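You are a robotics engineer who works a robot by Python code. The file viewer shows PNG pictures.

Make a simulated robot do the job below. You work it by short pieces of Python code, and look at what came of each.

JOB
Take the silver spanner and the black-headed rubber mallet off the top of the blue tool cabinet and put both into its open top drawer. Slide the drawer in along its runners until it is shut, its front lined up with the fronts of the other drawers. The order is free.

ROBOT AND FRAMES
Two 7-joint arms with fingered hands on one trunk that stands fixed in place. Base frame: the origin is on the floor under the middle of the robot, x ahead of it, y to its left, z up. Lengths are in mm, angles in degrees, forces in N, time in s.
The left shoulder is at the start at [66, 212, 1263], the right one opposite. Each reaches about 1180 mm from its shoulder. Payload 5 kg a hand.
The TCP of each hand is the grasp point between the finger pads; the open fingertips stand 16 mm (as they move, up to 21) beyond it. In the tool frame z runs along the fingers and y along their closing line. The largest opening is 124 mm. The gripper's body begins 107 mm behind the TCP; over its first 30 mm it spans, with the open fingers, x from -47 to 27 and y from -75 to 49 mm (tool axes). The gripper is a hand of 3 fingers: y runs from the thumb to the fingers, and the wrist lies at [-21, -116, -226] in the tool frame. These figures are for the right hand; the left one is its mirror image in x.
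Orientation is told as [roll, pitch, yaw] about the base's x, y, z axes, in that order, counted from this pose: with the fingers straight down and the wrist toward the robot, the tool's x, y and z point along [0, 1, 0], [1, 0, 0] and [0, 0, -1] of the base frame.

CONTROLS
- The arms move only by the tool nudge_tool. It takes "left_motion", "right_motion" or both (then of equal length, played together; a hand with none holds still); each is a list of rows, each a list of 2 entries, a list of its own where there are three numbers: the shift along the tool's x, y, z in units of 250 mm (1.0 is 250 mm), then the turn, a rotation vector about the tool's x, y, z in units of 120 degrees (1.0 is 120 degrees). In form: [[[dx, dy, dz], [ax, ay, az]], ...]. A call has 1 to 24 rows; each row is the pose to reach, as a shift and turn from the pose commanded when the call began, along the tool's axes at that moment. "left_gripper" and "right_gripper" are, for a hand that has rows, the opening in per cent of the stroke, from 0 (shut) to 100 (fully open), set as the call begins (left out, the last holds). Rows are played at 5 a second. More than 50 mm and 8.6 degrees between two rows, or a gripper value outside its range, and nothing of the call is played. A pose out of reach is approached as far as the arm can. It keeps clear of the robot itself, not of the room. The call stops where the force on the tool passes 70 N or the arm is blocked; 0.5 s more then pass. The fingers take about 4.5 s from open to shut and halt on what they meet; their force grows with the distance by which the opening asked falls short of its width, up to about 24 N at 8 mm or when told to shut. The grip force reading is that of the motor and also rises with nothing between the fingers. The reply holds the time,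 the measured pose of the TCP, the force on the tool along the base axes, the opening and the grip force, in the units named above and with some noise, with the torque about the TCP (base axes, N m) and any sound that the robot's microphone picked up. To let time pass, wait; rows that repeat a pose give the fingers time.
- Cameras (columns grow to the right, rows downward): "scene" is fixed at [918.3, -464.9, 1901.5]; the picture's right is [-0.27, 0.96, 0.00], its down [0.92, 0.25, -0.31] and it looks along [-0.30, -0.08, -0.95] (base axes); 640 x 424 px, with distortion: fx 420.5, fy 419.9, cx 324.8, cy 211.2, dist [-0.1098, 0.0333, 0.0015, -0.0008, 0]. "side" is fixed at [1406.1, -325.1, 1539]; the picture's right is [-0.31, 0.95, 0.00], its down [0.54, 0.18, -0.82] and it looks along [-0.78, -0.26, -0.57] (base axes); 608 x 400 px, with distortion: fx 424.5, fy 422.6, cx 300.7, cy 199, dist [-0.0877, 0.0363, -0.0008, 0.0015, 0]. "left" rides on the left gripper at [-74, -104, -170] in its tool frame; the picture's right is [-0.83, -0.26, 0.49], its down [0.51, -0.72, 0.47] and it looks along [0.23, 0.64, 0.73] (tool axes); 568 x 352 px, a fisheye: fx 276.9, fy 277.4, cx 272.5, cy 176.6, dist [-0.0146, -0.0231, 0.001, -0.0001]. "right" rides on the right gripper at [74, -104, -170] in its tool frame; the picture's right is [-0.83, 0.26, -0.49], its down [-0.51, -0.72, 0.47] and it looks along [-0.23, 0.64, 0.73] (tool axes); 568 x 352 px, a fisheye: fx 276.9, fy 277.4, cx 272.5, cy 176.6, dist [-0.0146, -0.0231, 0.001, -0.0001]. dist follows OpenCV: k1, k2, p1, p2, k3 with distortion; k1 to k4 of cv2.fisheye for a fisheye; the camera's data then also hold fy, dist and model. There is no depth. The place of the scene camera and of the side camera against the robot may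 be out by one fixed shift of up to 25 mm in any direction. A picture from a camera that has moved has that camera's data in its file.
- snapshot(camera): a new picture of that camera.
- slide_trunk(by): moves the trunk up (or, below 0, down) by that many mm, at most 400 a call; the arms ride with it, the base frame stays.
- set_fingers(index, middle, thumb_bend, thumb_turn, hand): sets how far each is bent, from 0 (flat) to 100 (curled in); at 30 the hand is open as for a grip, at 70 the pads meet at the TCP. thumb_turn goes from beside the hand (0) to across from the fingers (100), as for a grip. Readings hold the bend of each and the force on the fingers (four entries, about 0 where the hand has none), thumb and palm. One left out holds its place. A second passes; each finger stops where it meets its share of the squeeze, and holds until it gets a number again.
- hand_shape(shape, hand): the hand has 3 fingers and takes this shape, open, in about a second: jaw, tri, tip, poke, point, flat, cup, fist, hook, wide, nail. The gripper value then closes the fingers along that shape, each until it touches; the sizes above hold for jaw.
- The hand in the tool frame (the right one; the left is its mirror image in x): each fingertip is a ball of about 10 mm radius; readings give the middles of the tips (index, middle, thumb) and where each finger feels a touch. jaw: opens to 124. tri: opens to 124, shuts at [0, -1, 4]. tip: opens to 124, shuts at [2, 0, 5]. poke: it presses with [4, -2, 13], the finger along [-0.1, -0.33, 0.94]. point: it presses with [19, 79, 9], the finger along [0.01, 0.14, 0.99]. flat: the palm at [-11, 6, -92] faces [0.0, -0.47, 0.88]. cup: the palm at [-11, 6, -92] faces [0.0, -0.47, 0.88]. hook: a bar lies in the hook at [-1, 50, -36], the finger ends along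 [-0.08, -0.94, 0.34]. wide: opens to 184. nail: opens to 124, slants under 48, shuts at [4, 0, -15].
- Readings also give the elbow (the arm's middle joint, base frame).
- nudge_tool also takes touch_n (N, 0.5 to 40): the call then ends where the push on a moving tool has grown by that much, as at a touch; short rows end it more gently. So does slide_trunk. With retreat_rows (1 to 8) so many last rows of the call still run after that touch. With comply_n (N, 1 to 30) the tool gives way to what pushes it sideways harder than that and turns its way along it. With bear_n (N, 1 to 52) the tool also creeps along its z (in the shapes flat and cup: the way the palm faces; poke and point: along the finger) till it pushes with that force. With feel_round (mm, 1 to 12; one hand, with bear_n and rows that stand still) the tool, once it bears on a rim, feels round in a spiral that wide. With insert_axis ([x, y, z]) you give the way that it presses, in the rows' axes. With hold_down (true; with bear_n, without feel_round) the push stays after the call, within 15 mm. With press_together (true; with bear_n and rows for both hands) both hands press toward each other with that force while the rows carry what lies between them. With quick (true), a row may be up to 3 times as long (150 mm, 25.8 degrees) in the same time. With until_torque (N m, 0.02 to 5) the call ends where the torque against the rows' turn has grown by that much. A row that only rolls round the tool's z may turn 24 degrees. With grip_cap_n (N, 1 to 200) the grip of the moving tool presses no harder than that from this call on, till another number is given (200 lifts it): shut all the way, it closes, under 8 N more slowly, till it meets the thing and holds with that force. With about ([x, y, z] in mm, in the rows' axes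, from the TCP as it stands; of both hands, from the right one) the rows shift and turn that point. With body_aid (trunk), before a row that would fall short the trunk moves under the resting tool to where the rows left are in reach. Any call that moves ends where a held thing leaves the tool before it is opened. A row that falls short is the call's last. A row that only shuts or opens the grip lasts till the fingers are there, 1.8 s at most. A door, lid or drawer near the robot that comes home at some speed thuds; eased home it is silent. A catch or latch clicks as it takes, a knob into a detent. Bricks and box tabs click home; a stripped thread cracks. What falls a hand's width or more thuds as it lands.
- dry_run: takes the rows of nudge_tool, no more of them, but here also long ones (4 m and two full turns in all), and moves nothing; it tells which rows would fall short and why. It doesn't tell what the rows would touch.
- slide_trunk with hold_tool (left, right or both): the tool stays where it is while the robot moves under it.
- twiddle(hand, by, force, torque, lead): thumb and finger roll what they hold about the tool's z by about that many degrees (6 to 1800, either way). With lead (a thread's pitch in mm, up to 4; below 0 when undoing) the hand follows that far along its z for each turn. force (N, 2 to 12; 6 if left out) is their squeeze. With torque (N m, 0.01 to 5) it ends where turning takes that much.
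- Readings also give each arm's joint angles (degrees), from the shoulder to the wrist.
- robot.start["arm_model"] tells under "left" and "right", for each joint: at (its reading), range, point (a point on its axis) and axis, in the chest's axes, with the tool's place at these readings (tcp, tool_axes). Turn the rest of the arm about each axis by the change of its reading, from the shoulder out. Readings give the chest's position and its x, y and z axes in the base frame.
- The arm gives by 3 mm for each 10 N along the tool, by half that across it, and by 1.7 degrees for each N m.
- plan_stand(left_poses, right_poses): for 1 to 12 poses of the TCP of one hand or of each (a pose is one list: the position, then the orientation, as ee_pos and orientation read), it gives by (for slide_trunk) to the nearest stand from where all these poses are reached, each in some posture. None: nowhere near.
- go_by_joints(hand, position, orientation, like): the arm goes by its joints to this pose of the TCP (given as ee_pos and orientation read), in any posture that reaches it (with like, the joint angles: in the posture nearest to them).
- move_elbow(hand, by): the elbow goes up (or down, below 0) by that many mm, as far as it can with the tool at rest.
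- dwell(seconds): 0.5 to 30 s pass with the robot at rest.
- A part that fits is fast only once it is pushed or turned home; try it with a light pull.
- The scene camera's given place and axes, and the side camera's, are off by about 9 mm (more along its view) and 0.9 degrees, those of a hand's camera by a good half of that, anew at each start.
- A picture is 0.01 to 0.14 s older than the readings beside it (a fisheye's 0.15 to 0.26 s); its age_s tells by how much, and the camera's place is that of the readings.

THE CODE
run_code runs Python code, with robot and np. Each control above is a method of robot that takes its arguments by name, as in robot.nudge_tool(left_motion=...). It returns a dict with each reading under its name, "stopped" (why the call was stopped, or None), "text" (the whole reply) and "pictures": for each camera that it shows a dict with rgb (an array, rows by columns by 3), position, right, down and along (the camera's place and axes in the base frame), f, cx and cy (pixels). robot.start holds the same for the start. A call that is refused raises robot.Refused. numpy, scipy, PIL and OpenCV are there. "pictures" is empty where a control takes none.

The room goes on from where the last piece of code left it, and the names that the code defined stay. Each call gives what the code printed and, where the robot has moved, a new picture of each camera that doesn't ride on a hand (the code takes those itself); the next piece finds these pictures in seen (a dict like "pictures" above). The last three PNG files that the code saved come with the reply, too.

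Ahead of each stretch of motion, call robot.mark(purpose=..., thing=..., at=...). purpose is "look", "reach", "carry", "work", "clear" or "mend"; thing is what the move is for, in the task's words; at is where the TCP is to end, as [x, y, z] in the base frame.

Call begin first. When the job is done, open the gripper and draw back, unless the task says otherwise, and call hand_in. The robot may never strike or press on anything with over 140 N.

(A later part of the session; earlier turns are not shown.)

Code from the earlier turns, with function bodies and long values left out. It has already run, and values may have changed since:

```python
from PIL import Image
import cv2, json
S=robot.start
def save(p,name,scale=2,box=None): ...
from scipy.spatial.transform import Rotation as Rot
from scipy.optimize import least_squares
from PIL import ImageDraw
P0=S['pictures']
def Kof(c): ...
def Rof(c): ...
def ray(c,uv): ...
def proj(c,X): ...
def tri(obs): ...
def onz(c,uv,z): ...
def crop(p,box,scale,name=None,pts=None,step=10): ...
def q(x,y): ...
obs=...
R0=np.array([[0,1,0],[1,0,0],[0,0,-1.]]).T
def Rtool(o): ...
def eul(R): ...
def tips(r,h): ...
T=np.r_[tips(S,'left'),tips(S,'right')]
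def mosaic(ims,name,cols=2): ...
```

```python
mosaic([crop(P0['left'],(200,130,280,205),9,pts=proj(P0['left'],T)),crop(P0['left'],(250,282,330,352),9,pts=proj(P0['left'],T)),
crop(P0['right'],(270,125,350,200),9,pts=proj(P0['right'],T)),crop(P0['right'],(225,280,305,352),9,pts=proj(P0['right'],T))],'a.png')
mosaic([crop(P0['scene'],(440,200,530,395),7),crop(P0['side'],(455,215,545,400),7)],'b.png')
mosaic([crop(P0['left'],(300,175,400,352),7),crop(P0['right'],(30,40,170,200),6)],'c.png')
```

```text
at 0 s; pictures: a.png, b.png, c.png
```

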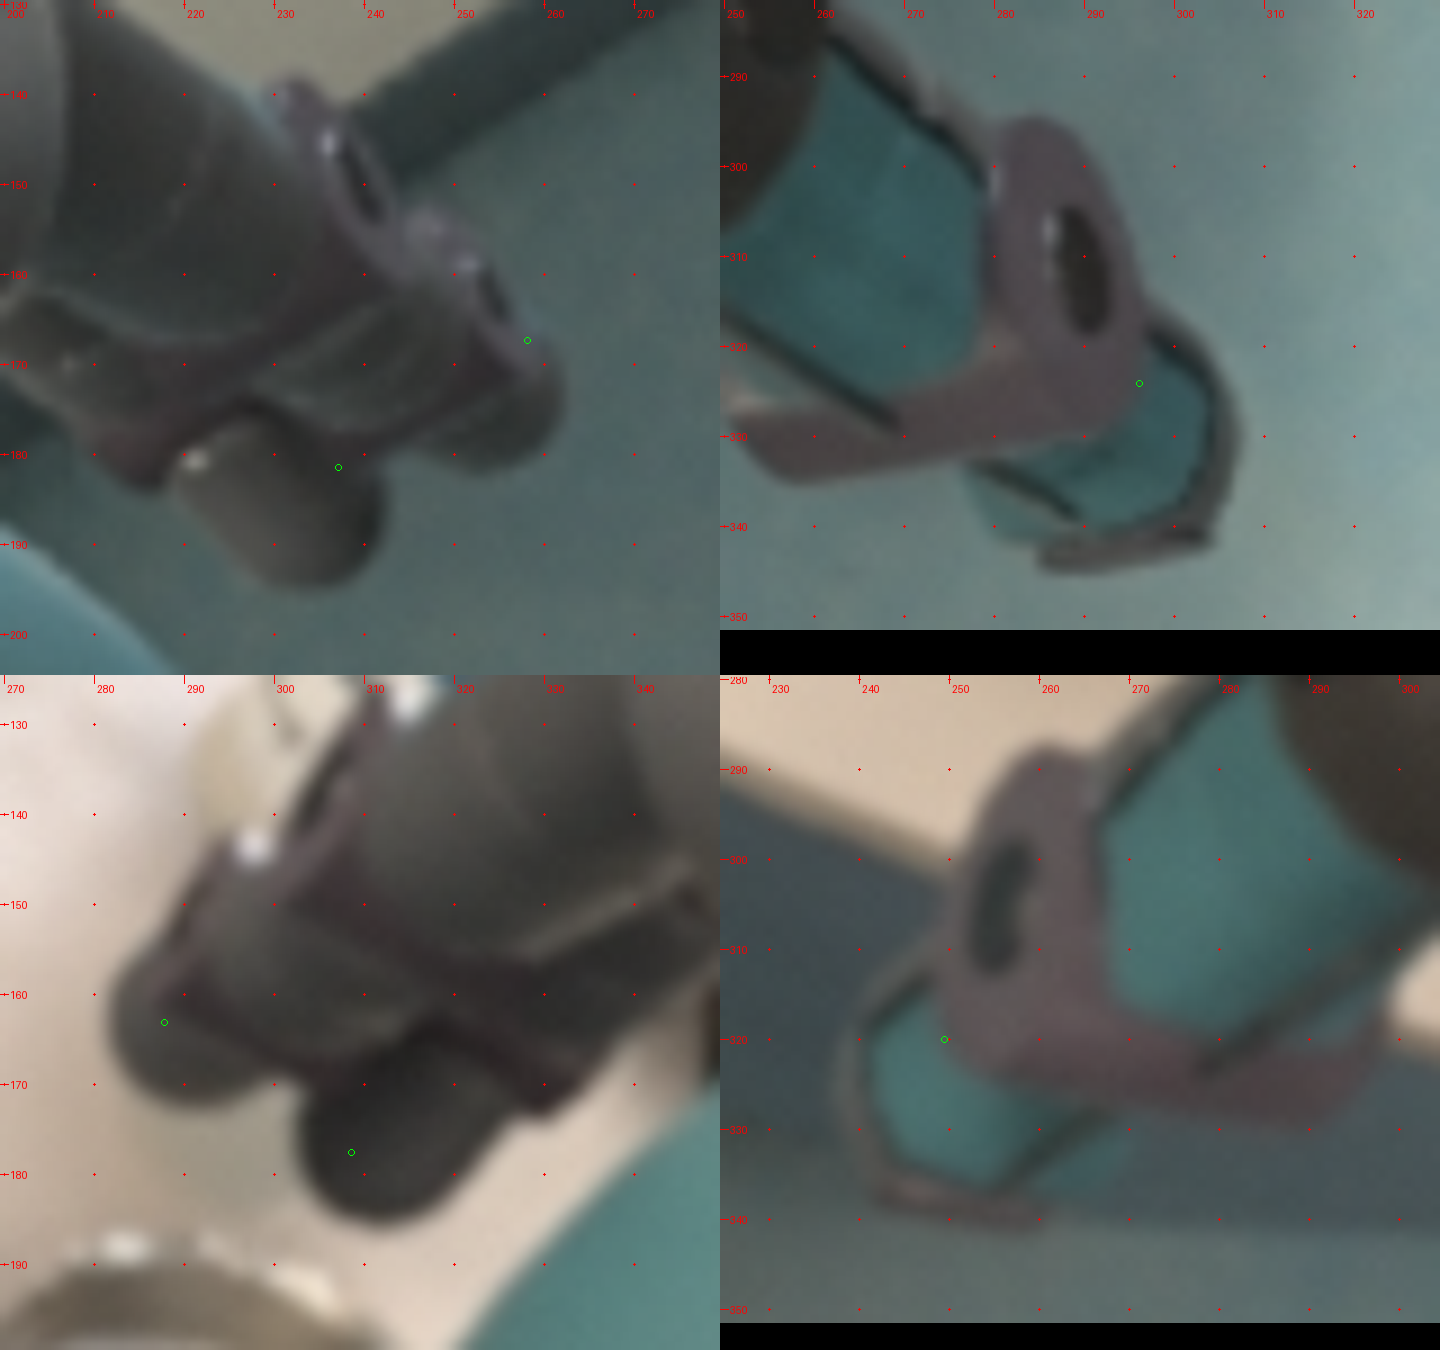

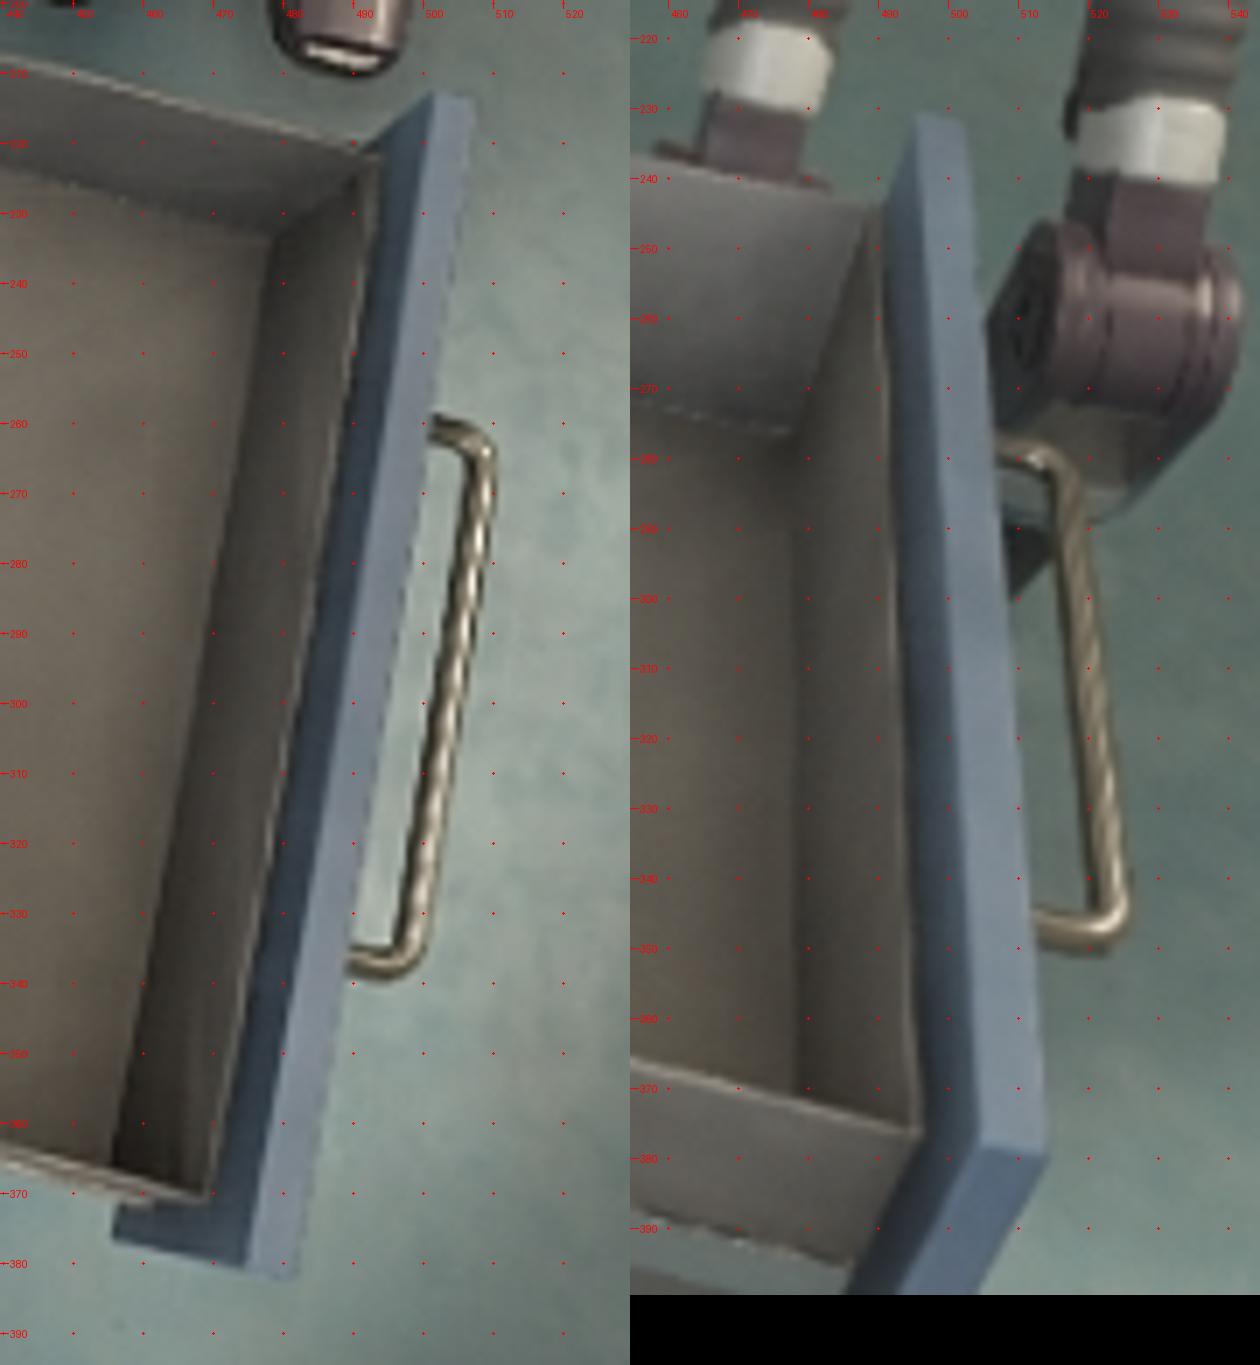

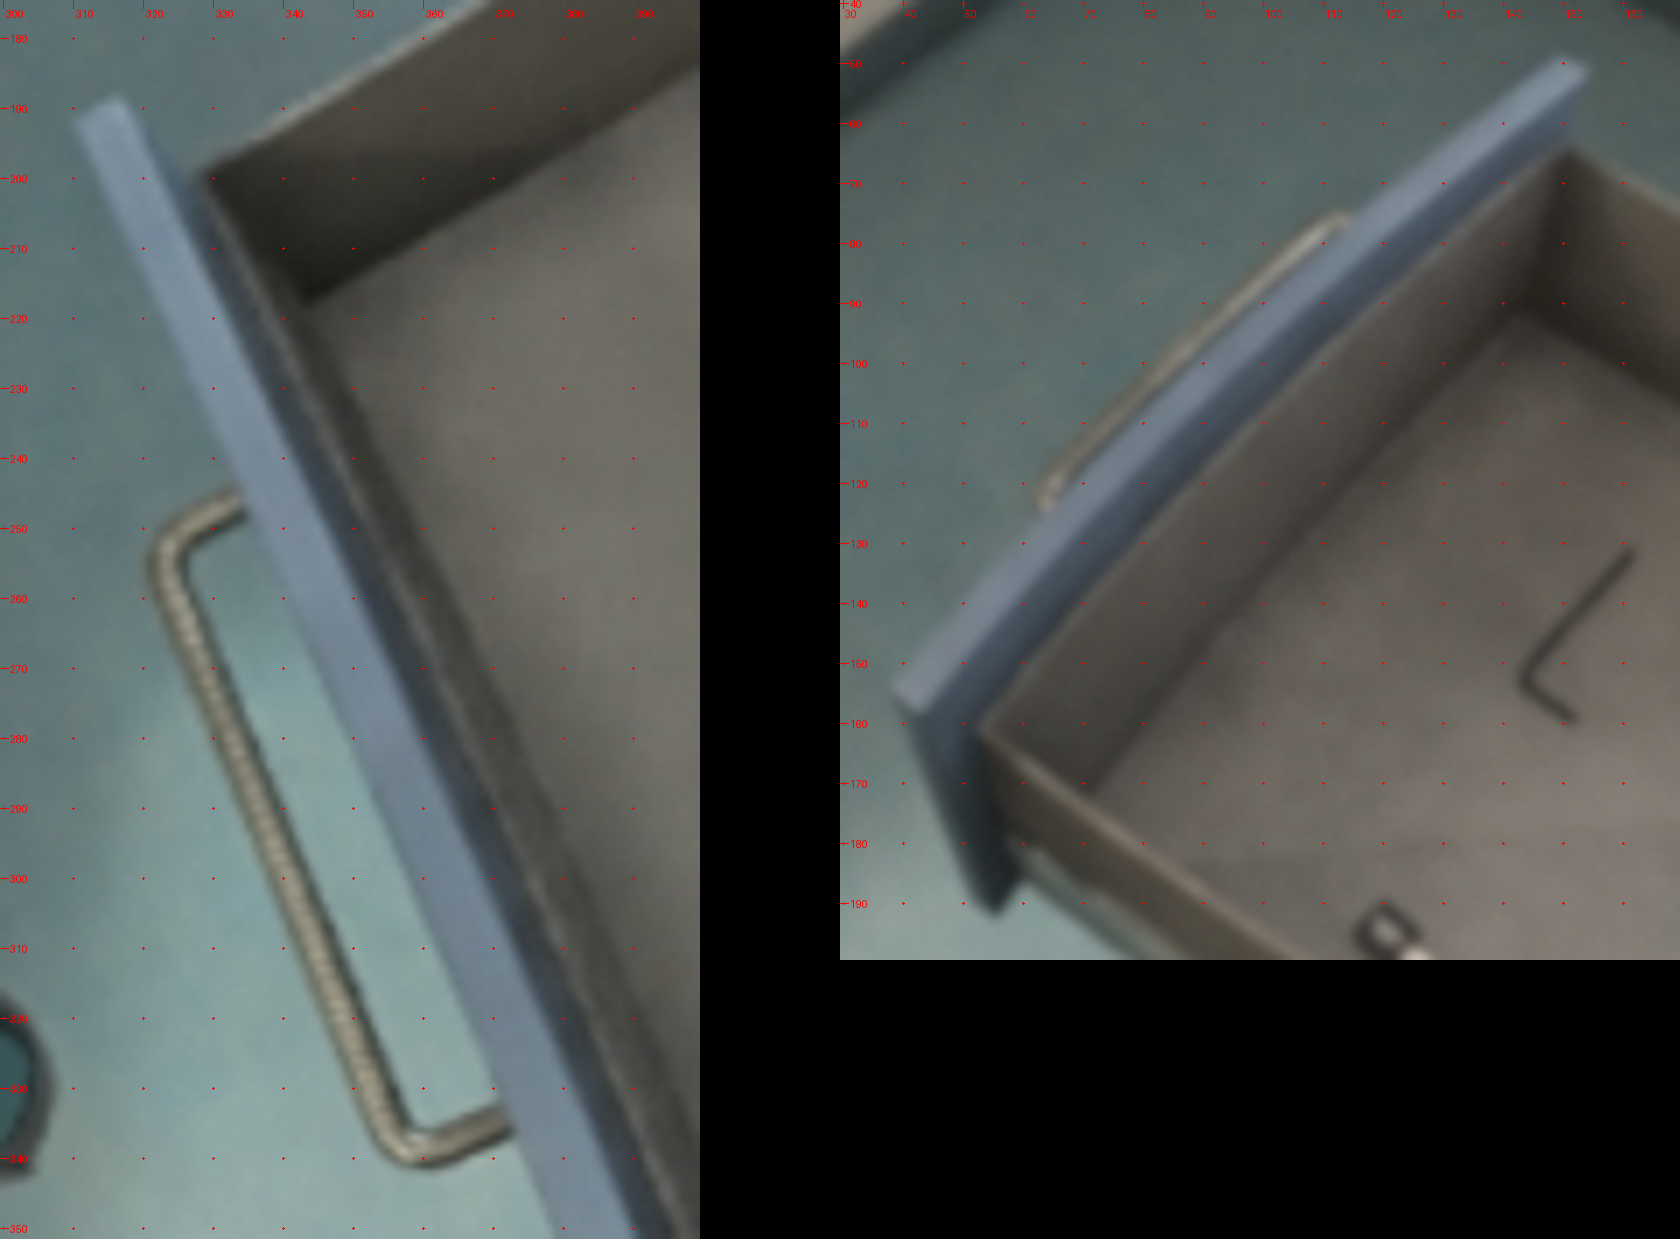

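```python
def around(p,uv,r=16,s=11,pts=None):
    u,v=int(round(uv[0])),int(round(uv[1])); return crop(p,(u-r,v-r,u+r,v+r),s,pts=[uv] if pts is None else pts,step=5)
ims=[]
for k in ['topA','topB','topC','ring']:
    for c,uv in obs[k].items(): ims.append(around(P0[c],uv)); print(k,c,uv)
mosaic(ims,'a.png',4)
ims=[]
for k in ['key','hexend','hexshort','pan']:
    for c,uv in obs[k].items(): ims.append(around(P0[c],uv)); print(k,c,uv)
mosaic(ims,'b.png',4)
```

```text
topA scene [170.7 113.1]
topA side [176.3 155.1]
topA right [404.7 346.7]
topB scene [367.5 160.3]
topB side [353.9 186.7]
topB right [197.1 275.5]
topC left [356.3  21.1]
topC right [301.1  49.9]
ring scene [232.7 139.5]
ring side [228.7 170.3]
ring right [358.3 318.3]
key scene [426.3 241.5]
key side [421.1 281.1]
key right [120.3 195.1]
key left [456.7 301.5]
hexend scene [414.3 320.3]
hexend side [417.1 352.3]
hexend right [161.1 131.5]
hexend left [407.9 220.3]
hexshort scene [412.7 284.7]
hexshort side [409.9 317.5]
hexshort right [152.3 159.5]
hexshort left [436.3 248.7]
pan scene [301.5 203.9]
pan right [288.3 226.7]
at 0 s; pictures: a.png, b.png
```

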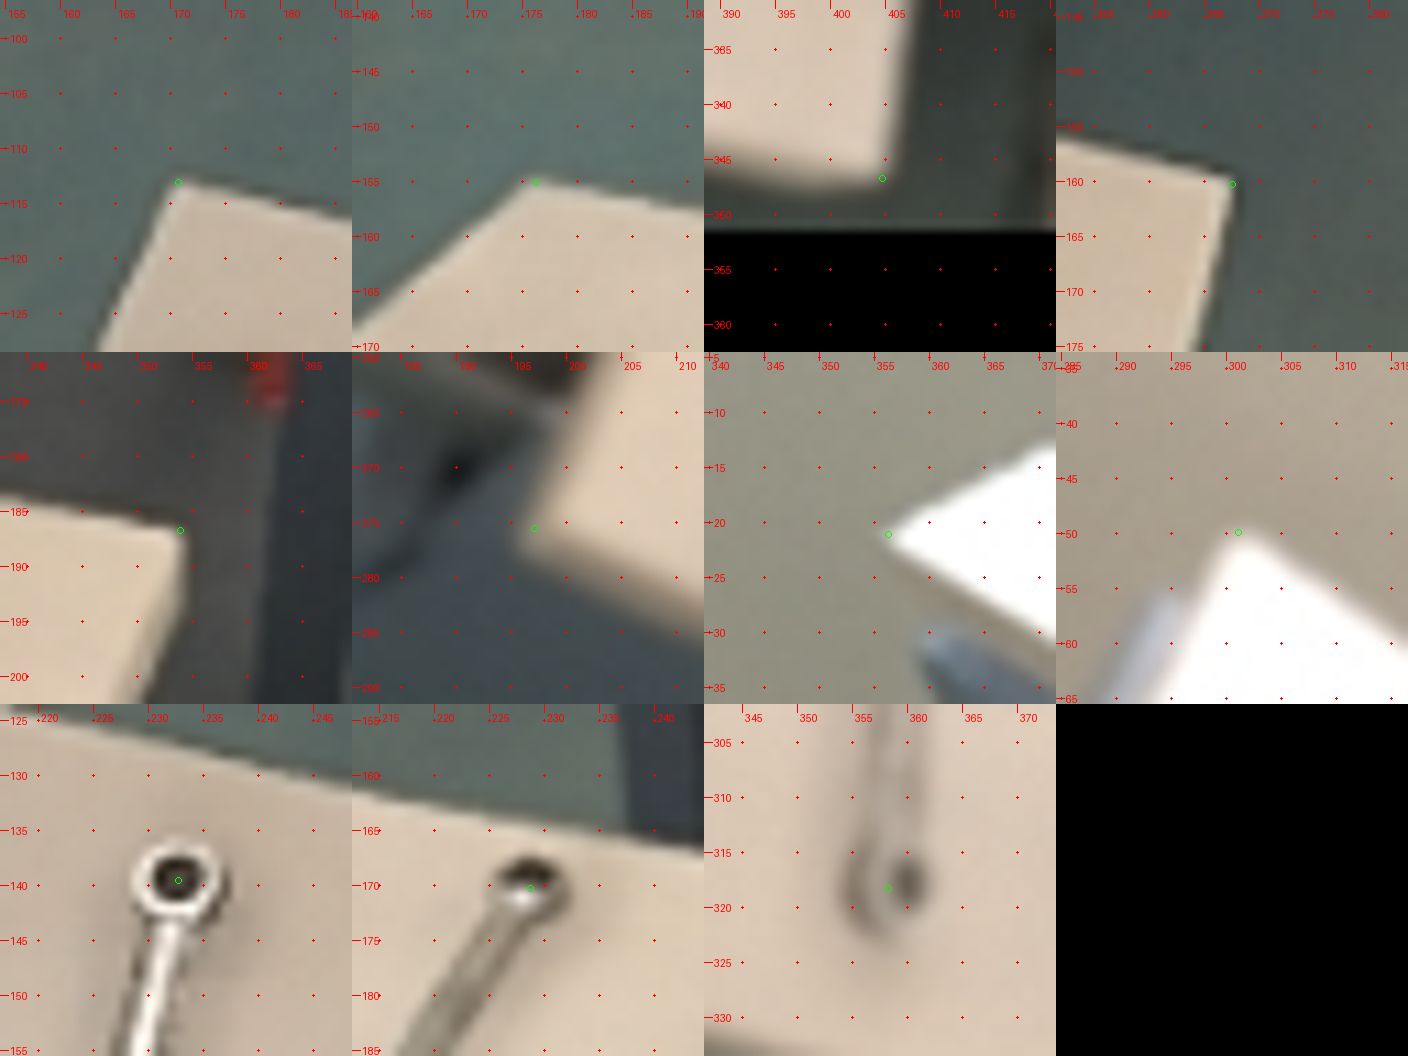

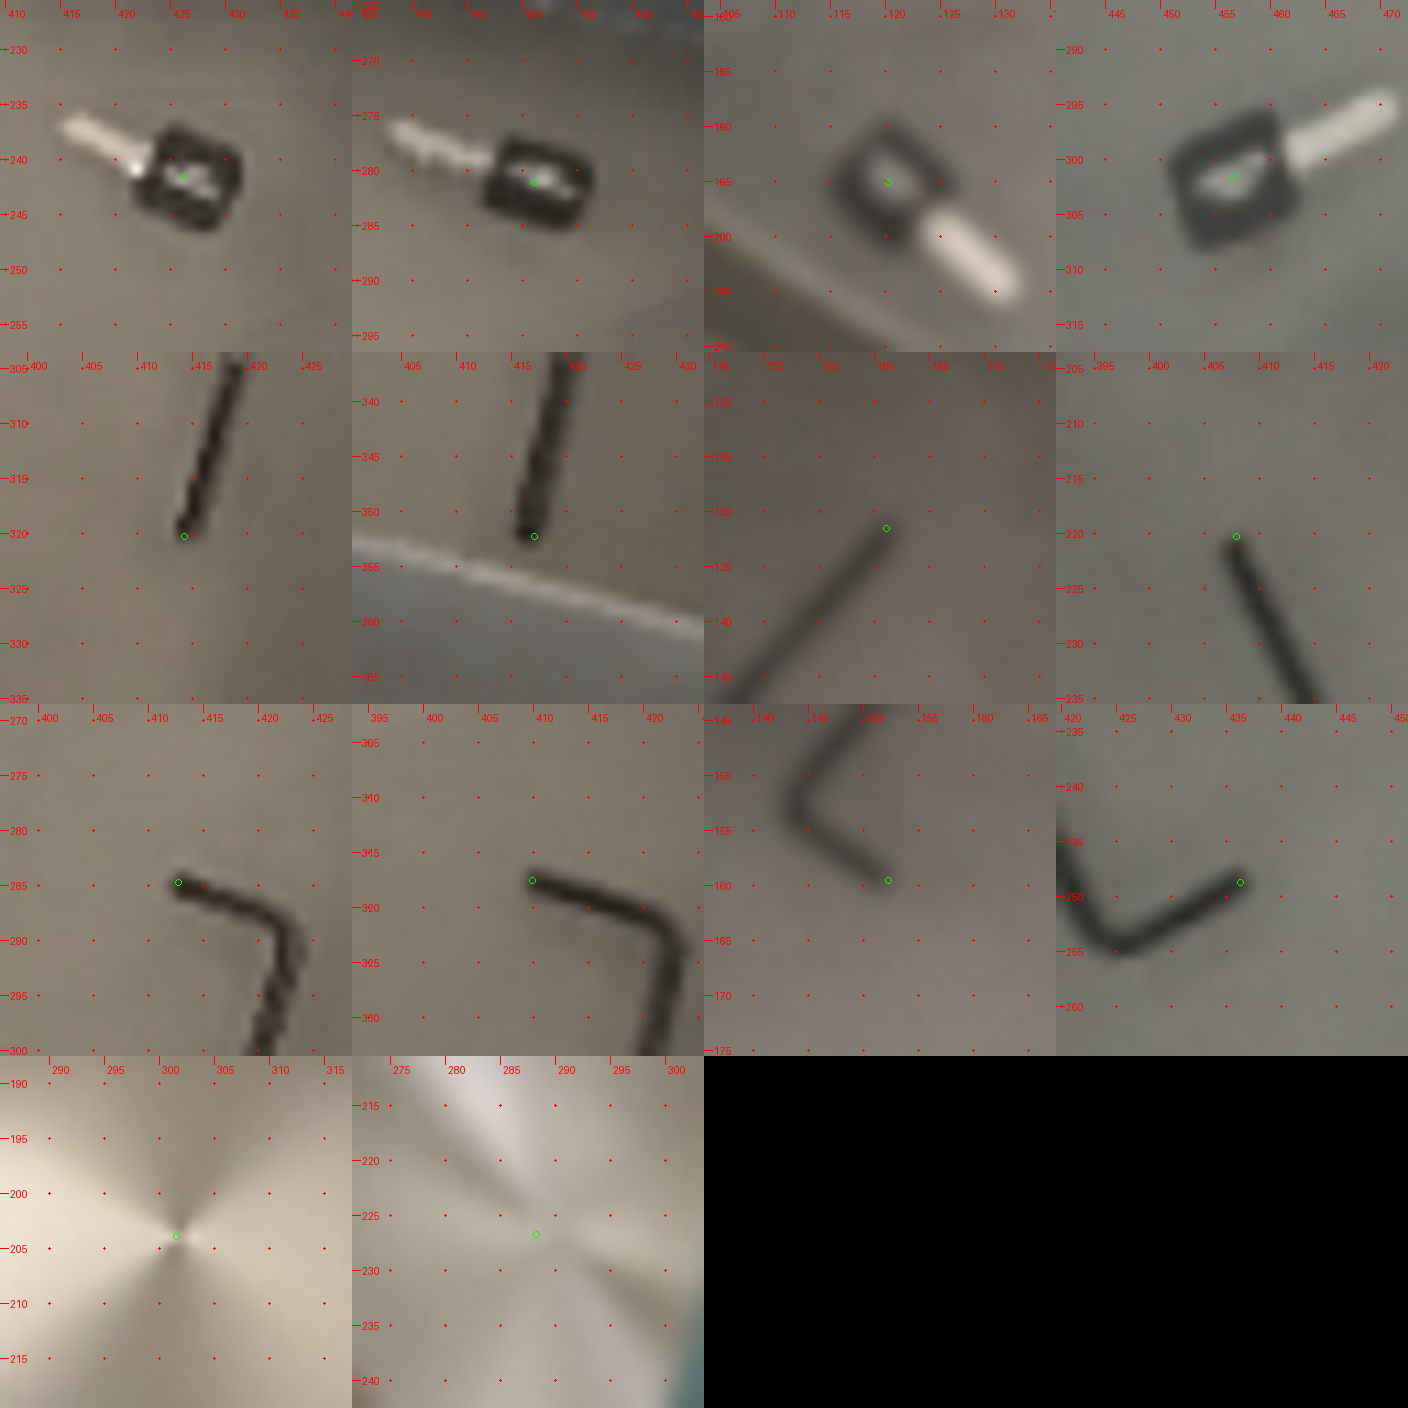

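```python
PICS={c:(c,P0[c]) for c in P0}   # picture id -> (camera, data)
OBS={
'topA':{'scene':(170.5,113.1),'side':(175.8,154.8),'right':(405.3,346.6)},
'topB':{'scene':(367.5,159.9),'side':(353.9,186.7),'right':(197.8,275.2)},
'topC':{'left':(356.3,21.5),'right':(300.9,49.6)},
'ring':{'scene':(232.6,139.3),'side':(228.7,169.6),'right':(359.2,318.2)},
'jaw':{'scene':(220.7,190.3),'side':(209.9,198.3)},
'key':{'scene':(426.6,241.7),'side':(421.4,281.0),'right':(120.4,194.8),'left':(456.6,301.7)},
'keytip':{'scene':(415.3,236.6),'side':(408,276),'right':(131.7,205.5),'left':(471.3,294.8)},
'hexend':{'scene':(414.3,320.5),'side':(416.5,352.7),'right':(161.3,131.3),'left':(407.6,220.3)},
'hexshort':{'scene':(412.2,284.7),'side':(409.5,317.5),'right':(152.3,159.7),'left':(436.8,248.5)},
'pan':{'scene':(301.9,204),'right':(289.3,226.7)},
'ffo':{'scene':(481.9,382.3),'side':(514.2,379.8),'right':(150,48.6),'left':(310,191.6)},
'ffi':{'scene':(474.6,380.8),'side':(504.6,378),'right':(154.3,51.2),'left':(316.4,187.8)},
'fno':{'scene':(507.5,213.8),'side':(502.2,231.7),'right':(38,154.2)},
'fni':{'scene':(501.7,212.4),'side':(495.7,230.6),'right':(42.8,158.5)},
'wallfar':{'scene':(468.7,370.7),'side':(495.7,376.5),'right':(150.7,64),'left':(327.8,199.3)},
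'wallnear':{'scene':(493,222),'side':(489.7,243.7),'right':(52.5,161)},
'floorfar':{'right':(142.8,91.5),'left':(343.3,218.5)},
'floornear':{'scene':(478,233.5),'side':(478,276.5)},
'hfar':{'scene':(497.3,336),'side':(523,347),'left':(323.3,253.3),'right':(112,76)},
'hnear':{'scene':(508,263.7),'side':(515.7,281),'left':(357.7,338.5),'right':(63.7,122.5)},
'mgrip':{'scene':(128.5,284),'side':(92.5,252)},
'mend':{'scene':(91.5,277),'side':(54.7,247)},
'cap':{'scene':(267.2,299.5),'side':(247.7,204.8)},
}
FIX=[('left',T[0],(252.8,172.8),1),('left',T[1],(233,185.7),1),('left',T[2],(292.5,329),2),
('right',T[3],(291.2,163),1),('right',T[4],(312,176.7),1),('right',T[5],(252.5,324),2),
('scene',T[0],(549.8,302.7),1),('scene',T[1],(562.5,306.5),1),('scene',T[2],(562.3,226.8),1.2),('scene',T[3],(379.8,125.7),1),('scene',T[4],(367,122.8),1.2),
('side',T[0],(557.2,185.8),1),('side',T[1],(572.5,190),1),('side',T[3],(363.7,96.3),.8),('side',T[4],(353.2,96.3),.8)]
SAMEZ=[['topA','topB','topC'],['ffo','ffi','fno','fni'],['wallfar','wallnear'],['floorfar','floornear'],['hexend','hexshort'],['hfar','hnear']]
KNOWN=[]
CAMS=['scene','side','left','right']
def corr(c,p):
    R=Rof(c); U,_,V=np.linalg.svd(R); R=U@V
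    R2=R@Rot.from_rotvec(np.radians(p[3:])).as_matrix(); d=dict(c); d['position']=np.array(c['position'])+R@p[:3]
    d['right'],d['down'],d['along']=R2.T; return d
def BA(verbose=True):
    global CP,PT
    names=list(OBS)
    x0=np.r_[np.zeros(27),np.concatenate([tri([(PICS[c][1],np.array(uv)) for c,uv in OBS[k].items()])[0] for k in names])]
    def f(x):
        cp={c:x[6*i:6*i+6] for i,c in enumerate(CAMS)}; sh=x[24:27]
        C={k:corr(p,cp[c]) for k,(c,p) in PICS.items()}; X=dict(zip(names,x[27:].reshape(-1,3))); r=[]
        for k in names:
            for c,uv in OBS[k].items(): r+=list((proj(C[c],X[k])[0]-uv)/.6)
        for c,Xf,uv,s in FIX: r+=list((proj(C[c],Xf)[0]-uv)/s)
        for c in CAMS:
            if c in('scene','side'): r+=list((cp[c][:3]-Rof(P0[c]).T@sh)/[5,5,8])+list(cp[c][3:]/.55)
            else: r+=list(cp[c][:3]/[3,3,4])+list(cp[c][3:]/.35)
        r+=list(sh/10)
        for g in SAMEZ:
            for k in g[1:]: r.append((X[k][2]-X[g[0]][2])/.7)
        for k,i,v,s in KNOWN: r.append((X[k][i]-v)/s)
        return np.array(r)
    s=least_squares(f,x0,loss='soft_l1',f_scale=2)
    CP={c:s.x[6*i:6*i+6] for i,c in enumerate(CAMS)}; PT=dict(zip(names,s.x[27:].reshape(-1,3)))
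    cov=np.sqrt(np.diag(np.linalg.inv(s.jac.T@s.jac)))[27:].reshape(-1,3)
    if verbose:
        print('cost',s.cost,len(s.fun),len(s.x),{c:v.round(2).tolist() for c,v in CP.items()})
        for k,sd in zip(names,cov): print(k,PT[k].round(1),sd.round(1),[(proj(cam(c),PT[k])[0]-uv).round(1).tolist() for c,uv in OBS[k].items()])
        print([(c,(proj(cam(c),Xf)[0]-uv).round(1).tolist()) for c,Xf,uv,s in FIX])
def cam(k): return corr(PICS[k][1],CP[PICS[k][0]])
BA()
```

```text
cost 20.44995174737837 206 96 {'scene': [-1.11, 3.58, 4.56, -0.02, -0.41, 0.36], 'side': [0.26, 8.81, 7.43, -0.04, 0.01, -0.21], 'left': [2.42, -3.67, -1.98, 0.16, 0.39, 0.25], 'right': [-1.1, -1.82, 4.3, -0.47, -0.3, 0.42]}
topA [  442.8 -1047.    902.7] [2.3 3.1 2.1] [[-0.2, 0.0], [-0.1, 0.1], [-0.5, 0.1]]
topB [ 443.4 -488.4  902.5] [1.4 1.3 2. ] [[0.3, 0.0], [0.6, -0.2], [0.6, 0.0]]
topC [1340.2 -486.3  902.7] [6.4 3.1 2.2] [[-0.0, -0.2], [-0.2, 0.2]]
ring [ 481.4 -845.8  910.2] [1.9 2.2 2.3] [[0.2, 0.5], [-0.1, -0.2], [0.1, 0.3]]
jaw [ 623.8 -829.5  906.3] [2.8 2.6 3.7] [[-0.0, 0.0], [0.0, 0.0]]
key [ 567.  -269.1  730.1] [1.6 1.5 2.8] [[0.3, 0.2], [0.2, -0.1], [0.3, 0.3], [0.0, -0.0]]
keytip [ 560.  -305.1  729.6] [1.6 1.4 2.8] [[-0.2, -0.1], [0.0, 0.2], [-0.2, -0.3], [0.3, 0.1]]
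hexend [ 792.2 -258.3  728.6] [1.6 1.4 2.4] [[0.2, 0.2], [-0.0, -0.1], [0.6, 0.2], [-0.2, 0.4]]
hexshort [ 697.5 -284.7  728.6] [1.6 1.4 2.4] [[0.1, -0.1], [0.1, -0.0], [-0.0, 0.1], [-0.0, -0.2]]
pan [ 608.5 -617.3  914.3] [1.6 1.6 2.6] [[0.2, 0.2], [0.2, 0.1]]
ffo [ 906.8 -101.6  870.4] [1.6 1.3 1.7] [[-0.7, -0.0], [0.4, 0.1], [-0.1, 0.2], [0.1, 0.1]]
ffi [ 907.5 -117.7  870.2] [1.5 1.3 1.8] [[-0.1, 0.0], [0.3, -0.1], [0.0, -0.1], [0.2, -0.2]]
fno [ 480.2 -101.1  870.4] [1.6 1.6 1.8] [[-0.1, -0.2], [0.0, 0.2], [-0.1, -0.1]]
fni [ 480.1 -117.   870.3] [1.6 1.6 1.8] [[-0.2, -0.3], [-0.1, 0.1], [-0.2, -0.4]]
wallfar [ 887.2 -125.   840.2] [1.6 1.3 2. ] [[0.2, -0.1], [-0.4, 0.1], [-0.7, -0.5], [0.1, -0.2]]
wallnear [ 499.4 -124.5  840.2] [1.6 1.6 2. ] [[0.5, -0.4], [-0.0, 0.3], [0.4, 0.0]]
floorfar [ 883.2 -125.6  728.9] [3.  2.  4.2] [[-0.0, 0.1], [-0.1, -0.1]]
floornear [ 503.2 -127.1  728.8] [3.1 2.1 4.1] [[0.3, 0.1], [-0.3, -0.1]]
hfar [788.9 -64.7 823. ] [1.5 1.4 2.1] [[-0.4, 0.4], [-0.2, 0.0], [-0.4, 0.2], [-0.2, 0.4]]
hnear [597.3 -64.8 822.7] [1.5 1.5 2.1] [[-0.3, -0.2], [-0.2, -0.2], [-0.1, 0.1], [-0.1, -0.7]]
mgrip [ 910.6 -958.8  924.1] [2.5 3.2 3.8] [[-0.2, 0.0], [0.1, 0.0]]
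mend [  920.7 -1058.8   917.8] [2.7 3.7 4.1] [[-0.1, 0.0], [0.1, 0.0]]
cap [ 866.7 -598.8 1102. ] [1.8 1.8 2.5] [[0.1, -0.0], [-0.0, -0.0]]
[('left', [0.9, -0.6]), ('left', [0.0, 0.4]), ('left', [-1.4, -1.1]), ('right', [-0.6, -0.5]), ('right', [-0.2, 0.3]), ('right', [0.6, -0.6]), ('scene', [-0.5, -0.0]), ('scene', [0.2, -0.2]), ('scene', [0.2, 1.1]), ('scene', [0.3, -1.0]), ('scene', [0.2, -0.5]), ('side', [-0.7, 0.5]), ('side', [0.6, -0.3]), ('side', [-0.0, 0.1]), ('side', [-0.6, -0.5])]
at 0 s; pictures: none, as the robot has not moved
```

```python
sc,sd=cam('scene'),cam('side')
for n,uv,z in [('h1',(198.3,275.8),931),('h2',(221.3,281),931),('h3',(210.5,324.5),931),('h4',(186.3,319),931),
 ('sh a',(192.5,293),930),('sh b',(190.5,302.7),930),('sh c',(160,285.2),927),('sh d',(158,295.8),927),('sh e',(143,281.7),925),('sh f',(141,292),925),('g a',(110,273.3),921),('g b',(108,286.2),921),
 ('sp1',(232.6,139.3),909),('sp2',(220.7,190.3),907),('sp l',(224.2,163),906),('sp r',(230.4,164.5),906),('sp tip1',(217.2,197),906),('sp tip2',(224.7,196),906),
 ('pan l',q(677,503),945),('pan r',q(832,503),945),('cup',q(727,635),990),('bot',q(684,762),1040),('sponge',q(627,995),935)]:
    print(n,onz(sc,uv,z).round(1))
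print('face',onz(sd,(160.5,282),931).round(1), 'spray',onz(cam('left'),q(1030,40),903).round(1),onz(cam('right'),q(828,218),903).round(1))
print(tri([(sd,q(200,795)),(cam('right'),q(945,112))]))
print('doorfront',tri([(sd,q(760,822)),(sc,q(812,852)),(cam('left'),q(1130,256))]))
mosaic([crop(P0['left'],(410,80,490,150),9),crop(P0['right'],(140,235,220,305),9),crop(P0['side'],(270,310,360,400),8),crop(P0['scene'],(290,320,370,400),8)],'a.png')
```

```text
h1 [ 846.5 -799.8  931. ]
h2 [ 843.4 -743.4  931. ]
h3 [ 943.4 -734.8  931. ]
h4 [ 947.3 -792.7  931. ]
sh a [ 887.8 -799.5  930. ]
sh b [ 910.  -796.3  930. ]
sh c [ 892.  -881.9  927. ]
sh d [ 916.4 -877.4  927. ]
sh e [ 895.6 -925.8  925. ]
sh f [ 919.5 -921.2  925. ]
g a [  899.3 -1015.    921. ]
g b [  929.4 -1007.2   921. ]
sp1 [ 479.7 -847.3  909. ]
sp2 [ 624.  -829.1  907. ]
sp l [ 549.4 -846.6  906. ]
sp r [ 549.3 -829.4  906. ]
sp tip1 [ 643.1 -832.   906. ]
sp tip2 [ 635.6 -814.3  906. ]
pan l [ 629.7 -689.2  945. ]
pan r [ 591.  -545.1  945. ]
cup [ 749.8 -598.7  990. ]
bot [ 868.5 -595.  1040. ]
sponge [1065.8 -600.   935. ]
face [ 943.  -763.3  931. ] spray [1222.6 -627.5  903. ] [1221.3 -645.5  903. ]
(array([1193.42002468, -655.6381764 , 1151.23751881]), [array([1.1, 1. ]), array([0.5, 0. ])])
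doorfront (array([ 909.04379979, -480.64141304,  868.69065725]), [array([ 0.6, -0.7]), array([-0.7,  0.8]), array([0.2, 0.5])])
at 0 s; pictures: a.png
```

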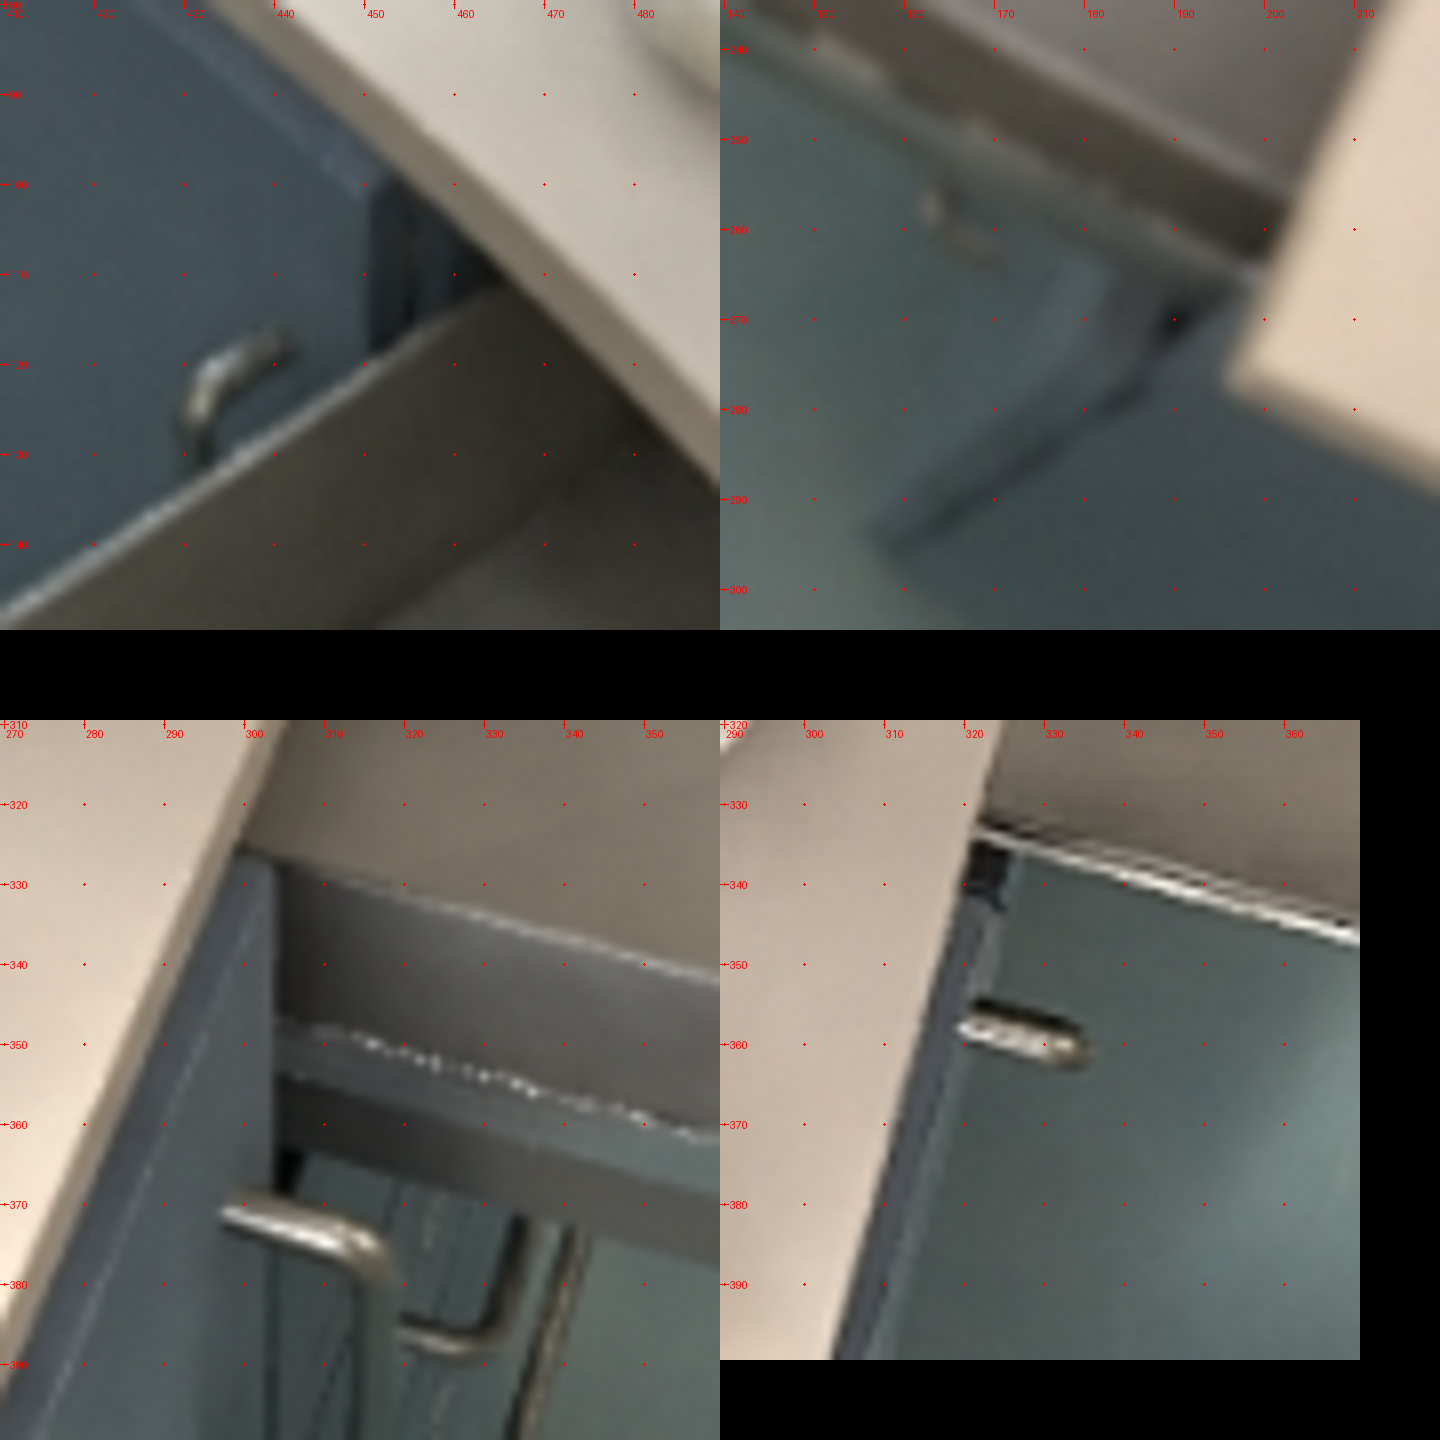

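```python
RP=[[557,-838,910,0,0,7],[775,-370,735,0,0,0],[901,-824,922,0,0,4.7],[901,-824,1050,0,0,4.7],[640,-235,748,0,0,0]]
LP=[[693,0,870,0,-50,-90],[693,-441,823,0,-50,-90]]
print(Rtool([0,-50,-90]).round(2))
for p in RP:
    print(p,robot.plan_stand(right_poses=[p]))
print(robot.plan_stand(right_poses=RP,left_poses=LP))
for o in [[0,-15,4.7],[0,-25,4.7],[-15,0,4.7],[-15,-15,4.7]]:
    print(o,robot.plan_stand(right_poses=[[901,-824,922]+o]))
```

```text
[[ 1.    0.    0.  ]
 [ 0.   -0.64 -0.77]
 [-0.    0.77 -0.64]]
[557, -838, 910, 0, 0, 7] {'stopped': None, 'text': 'by: -100.0', 'by': -100.0, 'pictures': {}}
[775, -370, 735, 0, 0, 0] {'stopped': None, 'text': 'by: 0.0', 'by': 0.0, 'pictures': {}}
[901, -824, 922, 0, 0, 4.7] {'stopped': None, 'text': 'by: None', 'by': None, 'pictures': {}}
[901, -824, 1050, 0, 0, 4.7] {'stopped': None, 'text': 'by: None', 'by': None, 'pictures': {}}
[640, -235, 748, 0, 0, 0] {'stopped': None, 'text': 'by: 0.0', 'by': 0.0, 'pictures': {}}
{'stopped': None, 'text': 'by: None', 'by': None, 'pictures': {}}
[0, -15, 4.7] {'stopped': None, 'text': 'by: None', 'by': None, 'pictures': {}}
[0, -25, 4.7] {'stopped': None, 'text': 'by: -300.0', 'by': -300.0, 'pictures': {}}
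[-15, 0, 4.7] {'stopped': None, 'text': 'by: None', 'by': None, 'pictures': {}}
[-15, -15, 4.7] {'stopped': None, 'text': 'by: -300.0', 'by': -300.0, 'pictures': {}}
at 0 s; pictures: scene, side
```

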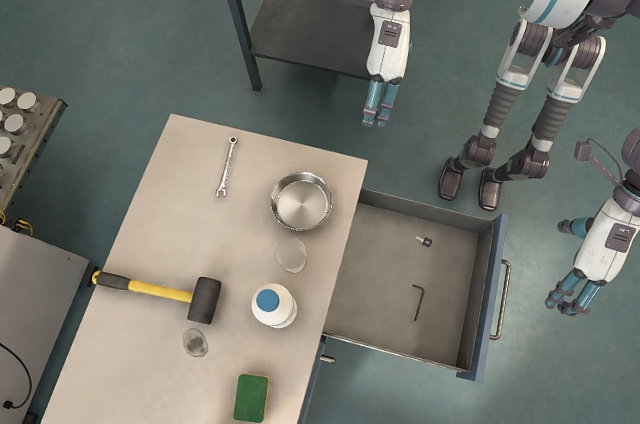

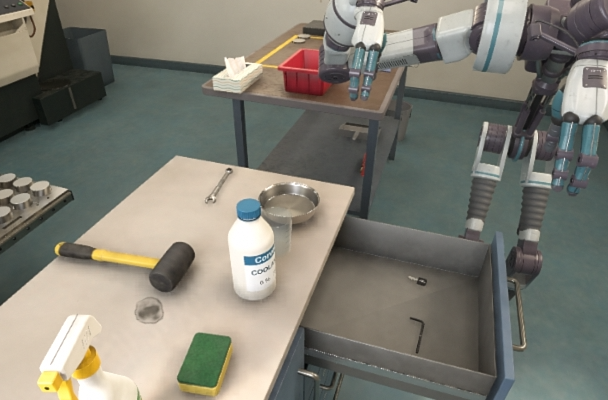

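```python
AM=S['arm_model']
def chest(r): return np.array(r['chest position'],float),np.array(r['chest axes'],float).T
def fk(h,qq,ch):
    m=AM[h]; R=np.eye(3); t=np.zeros(3); pts=[]
    for i in range(7):
        p=np.array(m['point'][i]);a=np.array(m['axis'][i]);a=a/np.linalg.norm(a)
        pts.append(R@p+t)
        Ri=Rot.from_rotvec(a*np.radians(qq[i]-m['at'][i])).as_matrix()
        t=R@(p-Ri@p)+t; R=R@Ri
    tcp=R@np.array(m['tcp'])+t; Rt=R@np.array(m['tool_axes']).T
    return ch[0]+ch[1]@tcp, ch[1]@Rt, np.array(pts)@ch[1].T+ch[0]
for h in ['left','right']:
    p,R,pts=fk(h,S[h+'_joint angles'],chest(S)); print(p.round(1),eul(R).round(1)); print(pts.round(1))
qq=np.array(AM['right']['at']); 
for e in [2,10,20,30,40,50,60]:
    qq[3]=e; p,R,pts=fk('right',qq,chest(S)); print(e,np.linalg.norm(pts[5]-pts[1]))
def wrist(p,o,h='right'): return np.array(p)+Rtool(o)@np.array([-21 if h=='right' else 21,-116,-226])
sh=np.array([66.7,-212,1264])
for p,o in [([557,-838,910],[0,0,7]),([901,-824,922],[0,0,4.7]),([901,-824,922],[0,-15,4.7]),([901,-824,922],[0,-25,4.7]),([901,-824,922],[-15,-15,4.7]),([901,-824,922],[0,-35,4.7]),([901,-824,922],[-20,-25,4.7]),([895,-768,928],[0,0,-85]),([895,-768,928],[0,-20,-85]),([895,-768,928],[0,-20,4.7])]:
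    w=wrist(p,o); print(p,o,w.round(),np.linalg.norm(w-sh).round(),np.linalg.norm((w-sh)[:2]).round(),robot.plan_stand(right_poses=[p+o])['by'])
```

```text
[ 682.2 -104.1 1177.1] [0.  0.1 0.1]
[[  66.7  127.3 1263.8]
 [  66.7  211.1 1263.8]
 [ 202.8  249.2 1239.1]
 [ 531.8  307.9 1197.2]
 [ 567.4  182.4 1262.4]
 [ 566.7  -83.  1402.8]
 [ 599.8  -83.  1358.8]]
[ 425.8 -487.  1183.5] [-0.  0. -0.]
[[  66.7 -128.6 1263.8]
 [  66.7 -212.3 1263.8]
 [  46.6 -344.1 1210.5]
 [  26.  -663.9 1106.9]
 [ 127.6 -635.7 1207.6]
 [ 310.2 -508.2 1409. ]
 [ 343.3 -508.2 1365.1]]
2 921.1716645873987
10 922.8249533883129
20 918.5802731186435
30 907.3558363290299
40 889.2374901791586
50 864.3638640352943
60 832.9253835199806
[557, -838, 910] [0, 0, 7] [ 444. -873. 1136.] 772.0 761.0 -100.0
[901, -824, 922] [0, 0, 4.7] [ 787. -854. 1148.] 972.0 965.0 None
[901, -824, 922] [0, -15, 4.7] [ 733. -859. 1110.] 941.0 928.0 None
[901, -824, 922] [0, -25, 4.7] [ 703. -861. 1078.] 928.0 909.0 -300.0
[901, -824, 922] [-15, -15, 4.7] [ 728. -800. 1108.] 899.0 885.0 -300.0
[901, -824, 922] [0, -35, 4.7] [ 679. -863. 1041.] 921.0 894.0 -300.0
[901, -824, 922] [-20, -25, 4.7] [ 699. -783. 1072.] 873.0 852.0 -300.0
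[895, -768, 928] [0, 0, -85] [ 864. -654. 1154.] 918.0 912.0 None
[895, -768, 928] [0, -20, -85] [ 858. -584. 1101.] 889.0 874.0 -300.0
[895, -768, 928] [0, -20, 4.7] [ 711. -804. 1101.] 890.0 875.0 -300.0
at 0 s; pictures: scene, side
```

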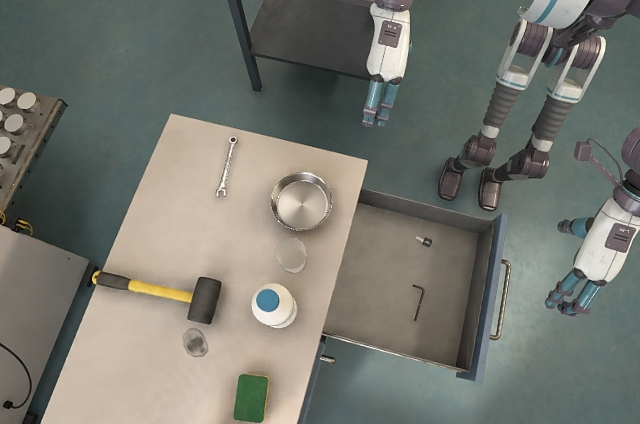

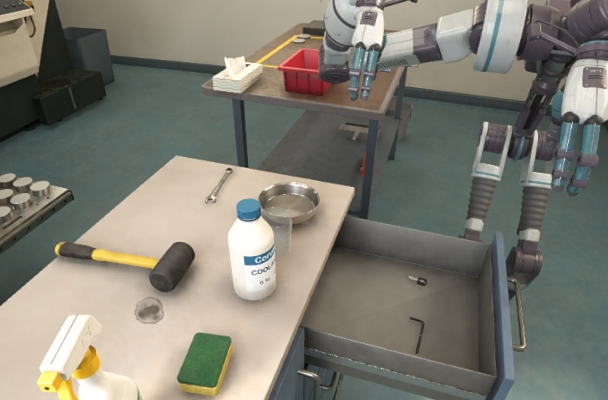

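```python
CMD={h:(np.array(S[h+'_ee_pos'],float),Rtool(S[h+'_orientation'])) for h in ['left','right']}
def asR(o): 
    o=np.array(o,float); return o if o.shape==(3,3) else Rtool(o)
def rows(h,poses,base=None):
    p0,Rr=base or CMD[h]
    return [[(Rr.T@(np.array(p,float)-p0)/250).tolist(),(np.degrees(Rot.from_matrix(Rr.T@asR(o)).as_rotvec())/120).tolist()] for p,o in poses]
def dry(h,poses):
    try:
        r=robot.dry_run(**{h+'_motion':rows(h,poses)}); return r['text']
    except robot.Refused as e: return 'refused '+str(e)
print(dry('right',[([557,-838,1000],[0,0,7]),([557,-838,895],[0,0,7])]))
for o in [[0,0,4.7],[0,-25,4.7],[-15,-15,4.7],[-20,-25,4.7],[-30,-20,4.7],[-35,-25,4.7]]:
    print(o,dry('right',[([800,-800,1050],o),([901,-824,922],o)]))
```

```text
every row is in reach
right fingertips at the last pose, as now bent (base frame): [[626.0, -822.0, 891.0], [630.0, -846.0, 890.0], [486.0, -848.0, 893.0]]
[0, 0, 4.7] right hand would fall short: row 2 (row 2: joint 1, 5 at its end (1 is at the shoulder); short by 78.0 mm and 0.0 degrees; no clear posture reaches the last pose from here; with body_aid the robot looks for a place from which the rows are in reach)
right fingertips at the last pose, as now bent (base frame): [[971.0, -811.0, 919.0], [974.0, -836.0, 918.0], [829.0, -831.0, 921.0]]
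[0, -25, 4.7] right hand would fall short: row 2 (row 2: the arm is stretched; short by 7.0 mm and 0.0 degrees; the last pose is in reach with the trunk moved by -50.0 mm; with body_aid the robot looks for a place from which the rows are in reach)
right fingertips at the last pose, as now bent (base frame): [[966.0, -811.0, 949.0], [969.0, -836.0, 949.0], [837.0, -831.0, 890.0]]
[-15, -15, 4.7] every row is in reach
right fingertips at the last pose, as now bent (base frame): [[970.0, -812.0, 935.0], [972.0, -837.0, 941.0], [832.0, -832.0, 902.0]]
[-20, -25, 4.7] every row is in reach
right fingertips at the last pose, as now bent (base frame): [[967.0, -813.0, 947.0], [967.0, -837.0, 954.0], [837.0, -832.0, 891.0]]
[-30, -20, 4.7] every row is in reach
right fingertips at the last pose, as now bent (base frame): [[970.0, -814.0, 940.0], [969.0, -837.0, 951.0], [834.0, -832.0, 896.0]]
[-35, -25, 4.7] every row is in reach
right fingertips at the last pose, as now bent (base frame): [[968.0, -815.0, 945.0], [965.0, -836.0, 958.0], [837.0, -832.0, 891.0]]
at 0 s; pictures: scene, side
```

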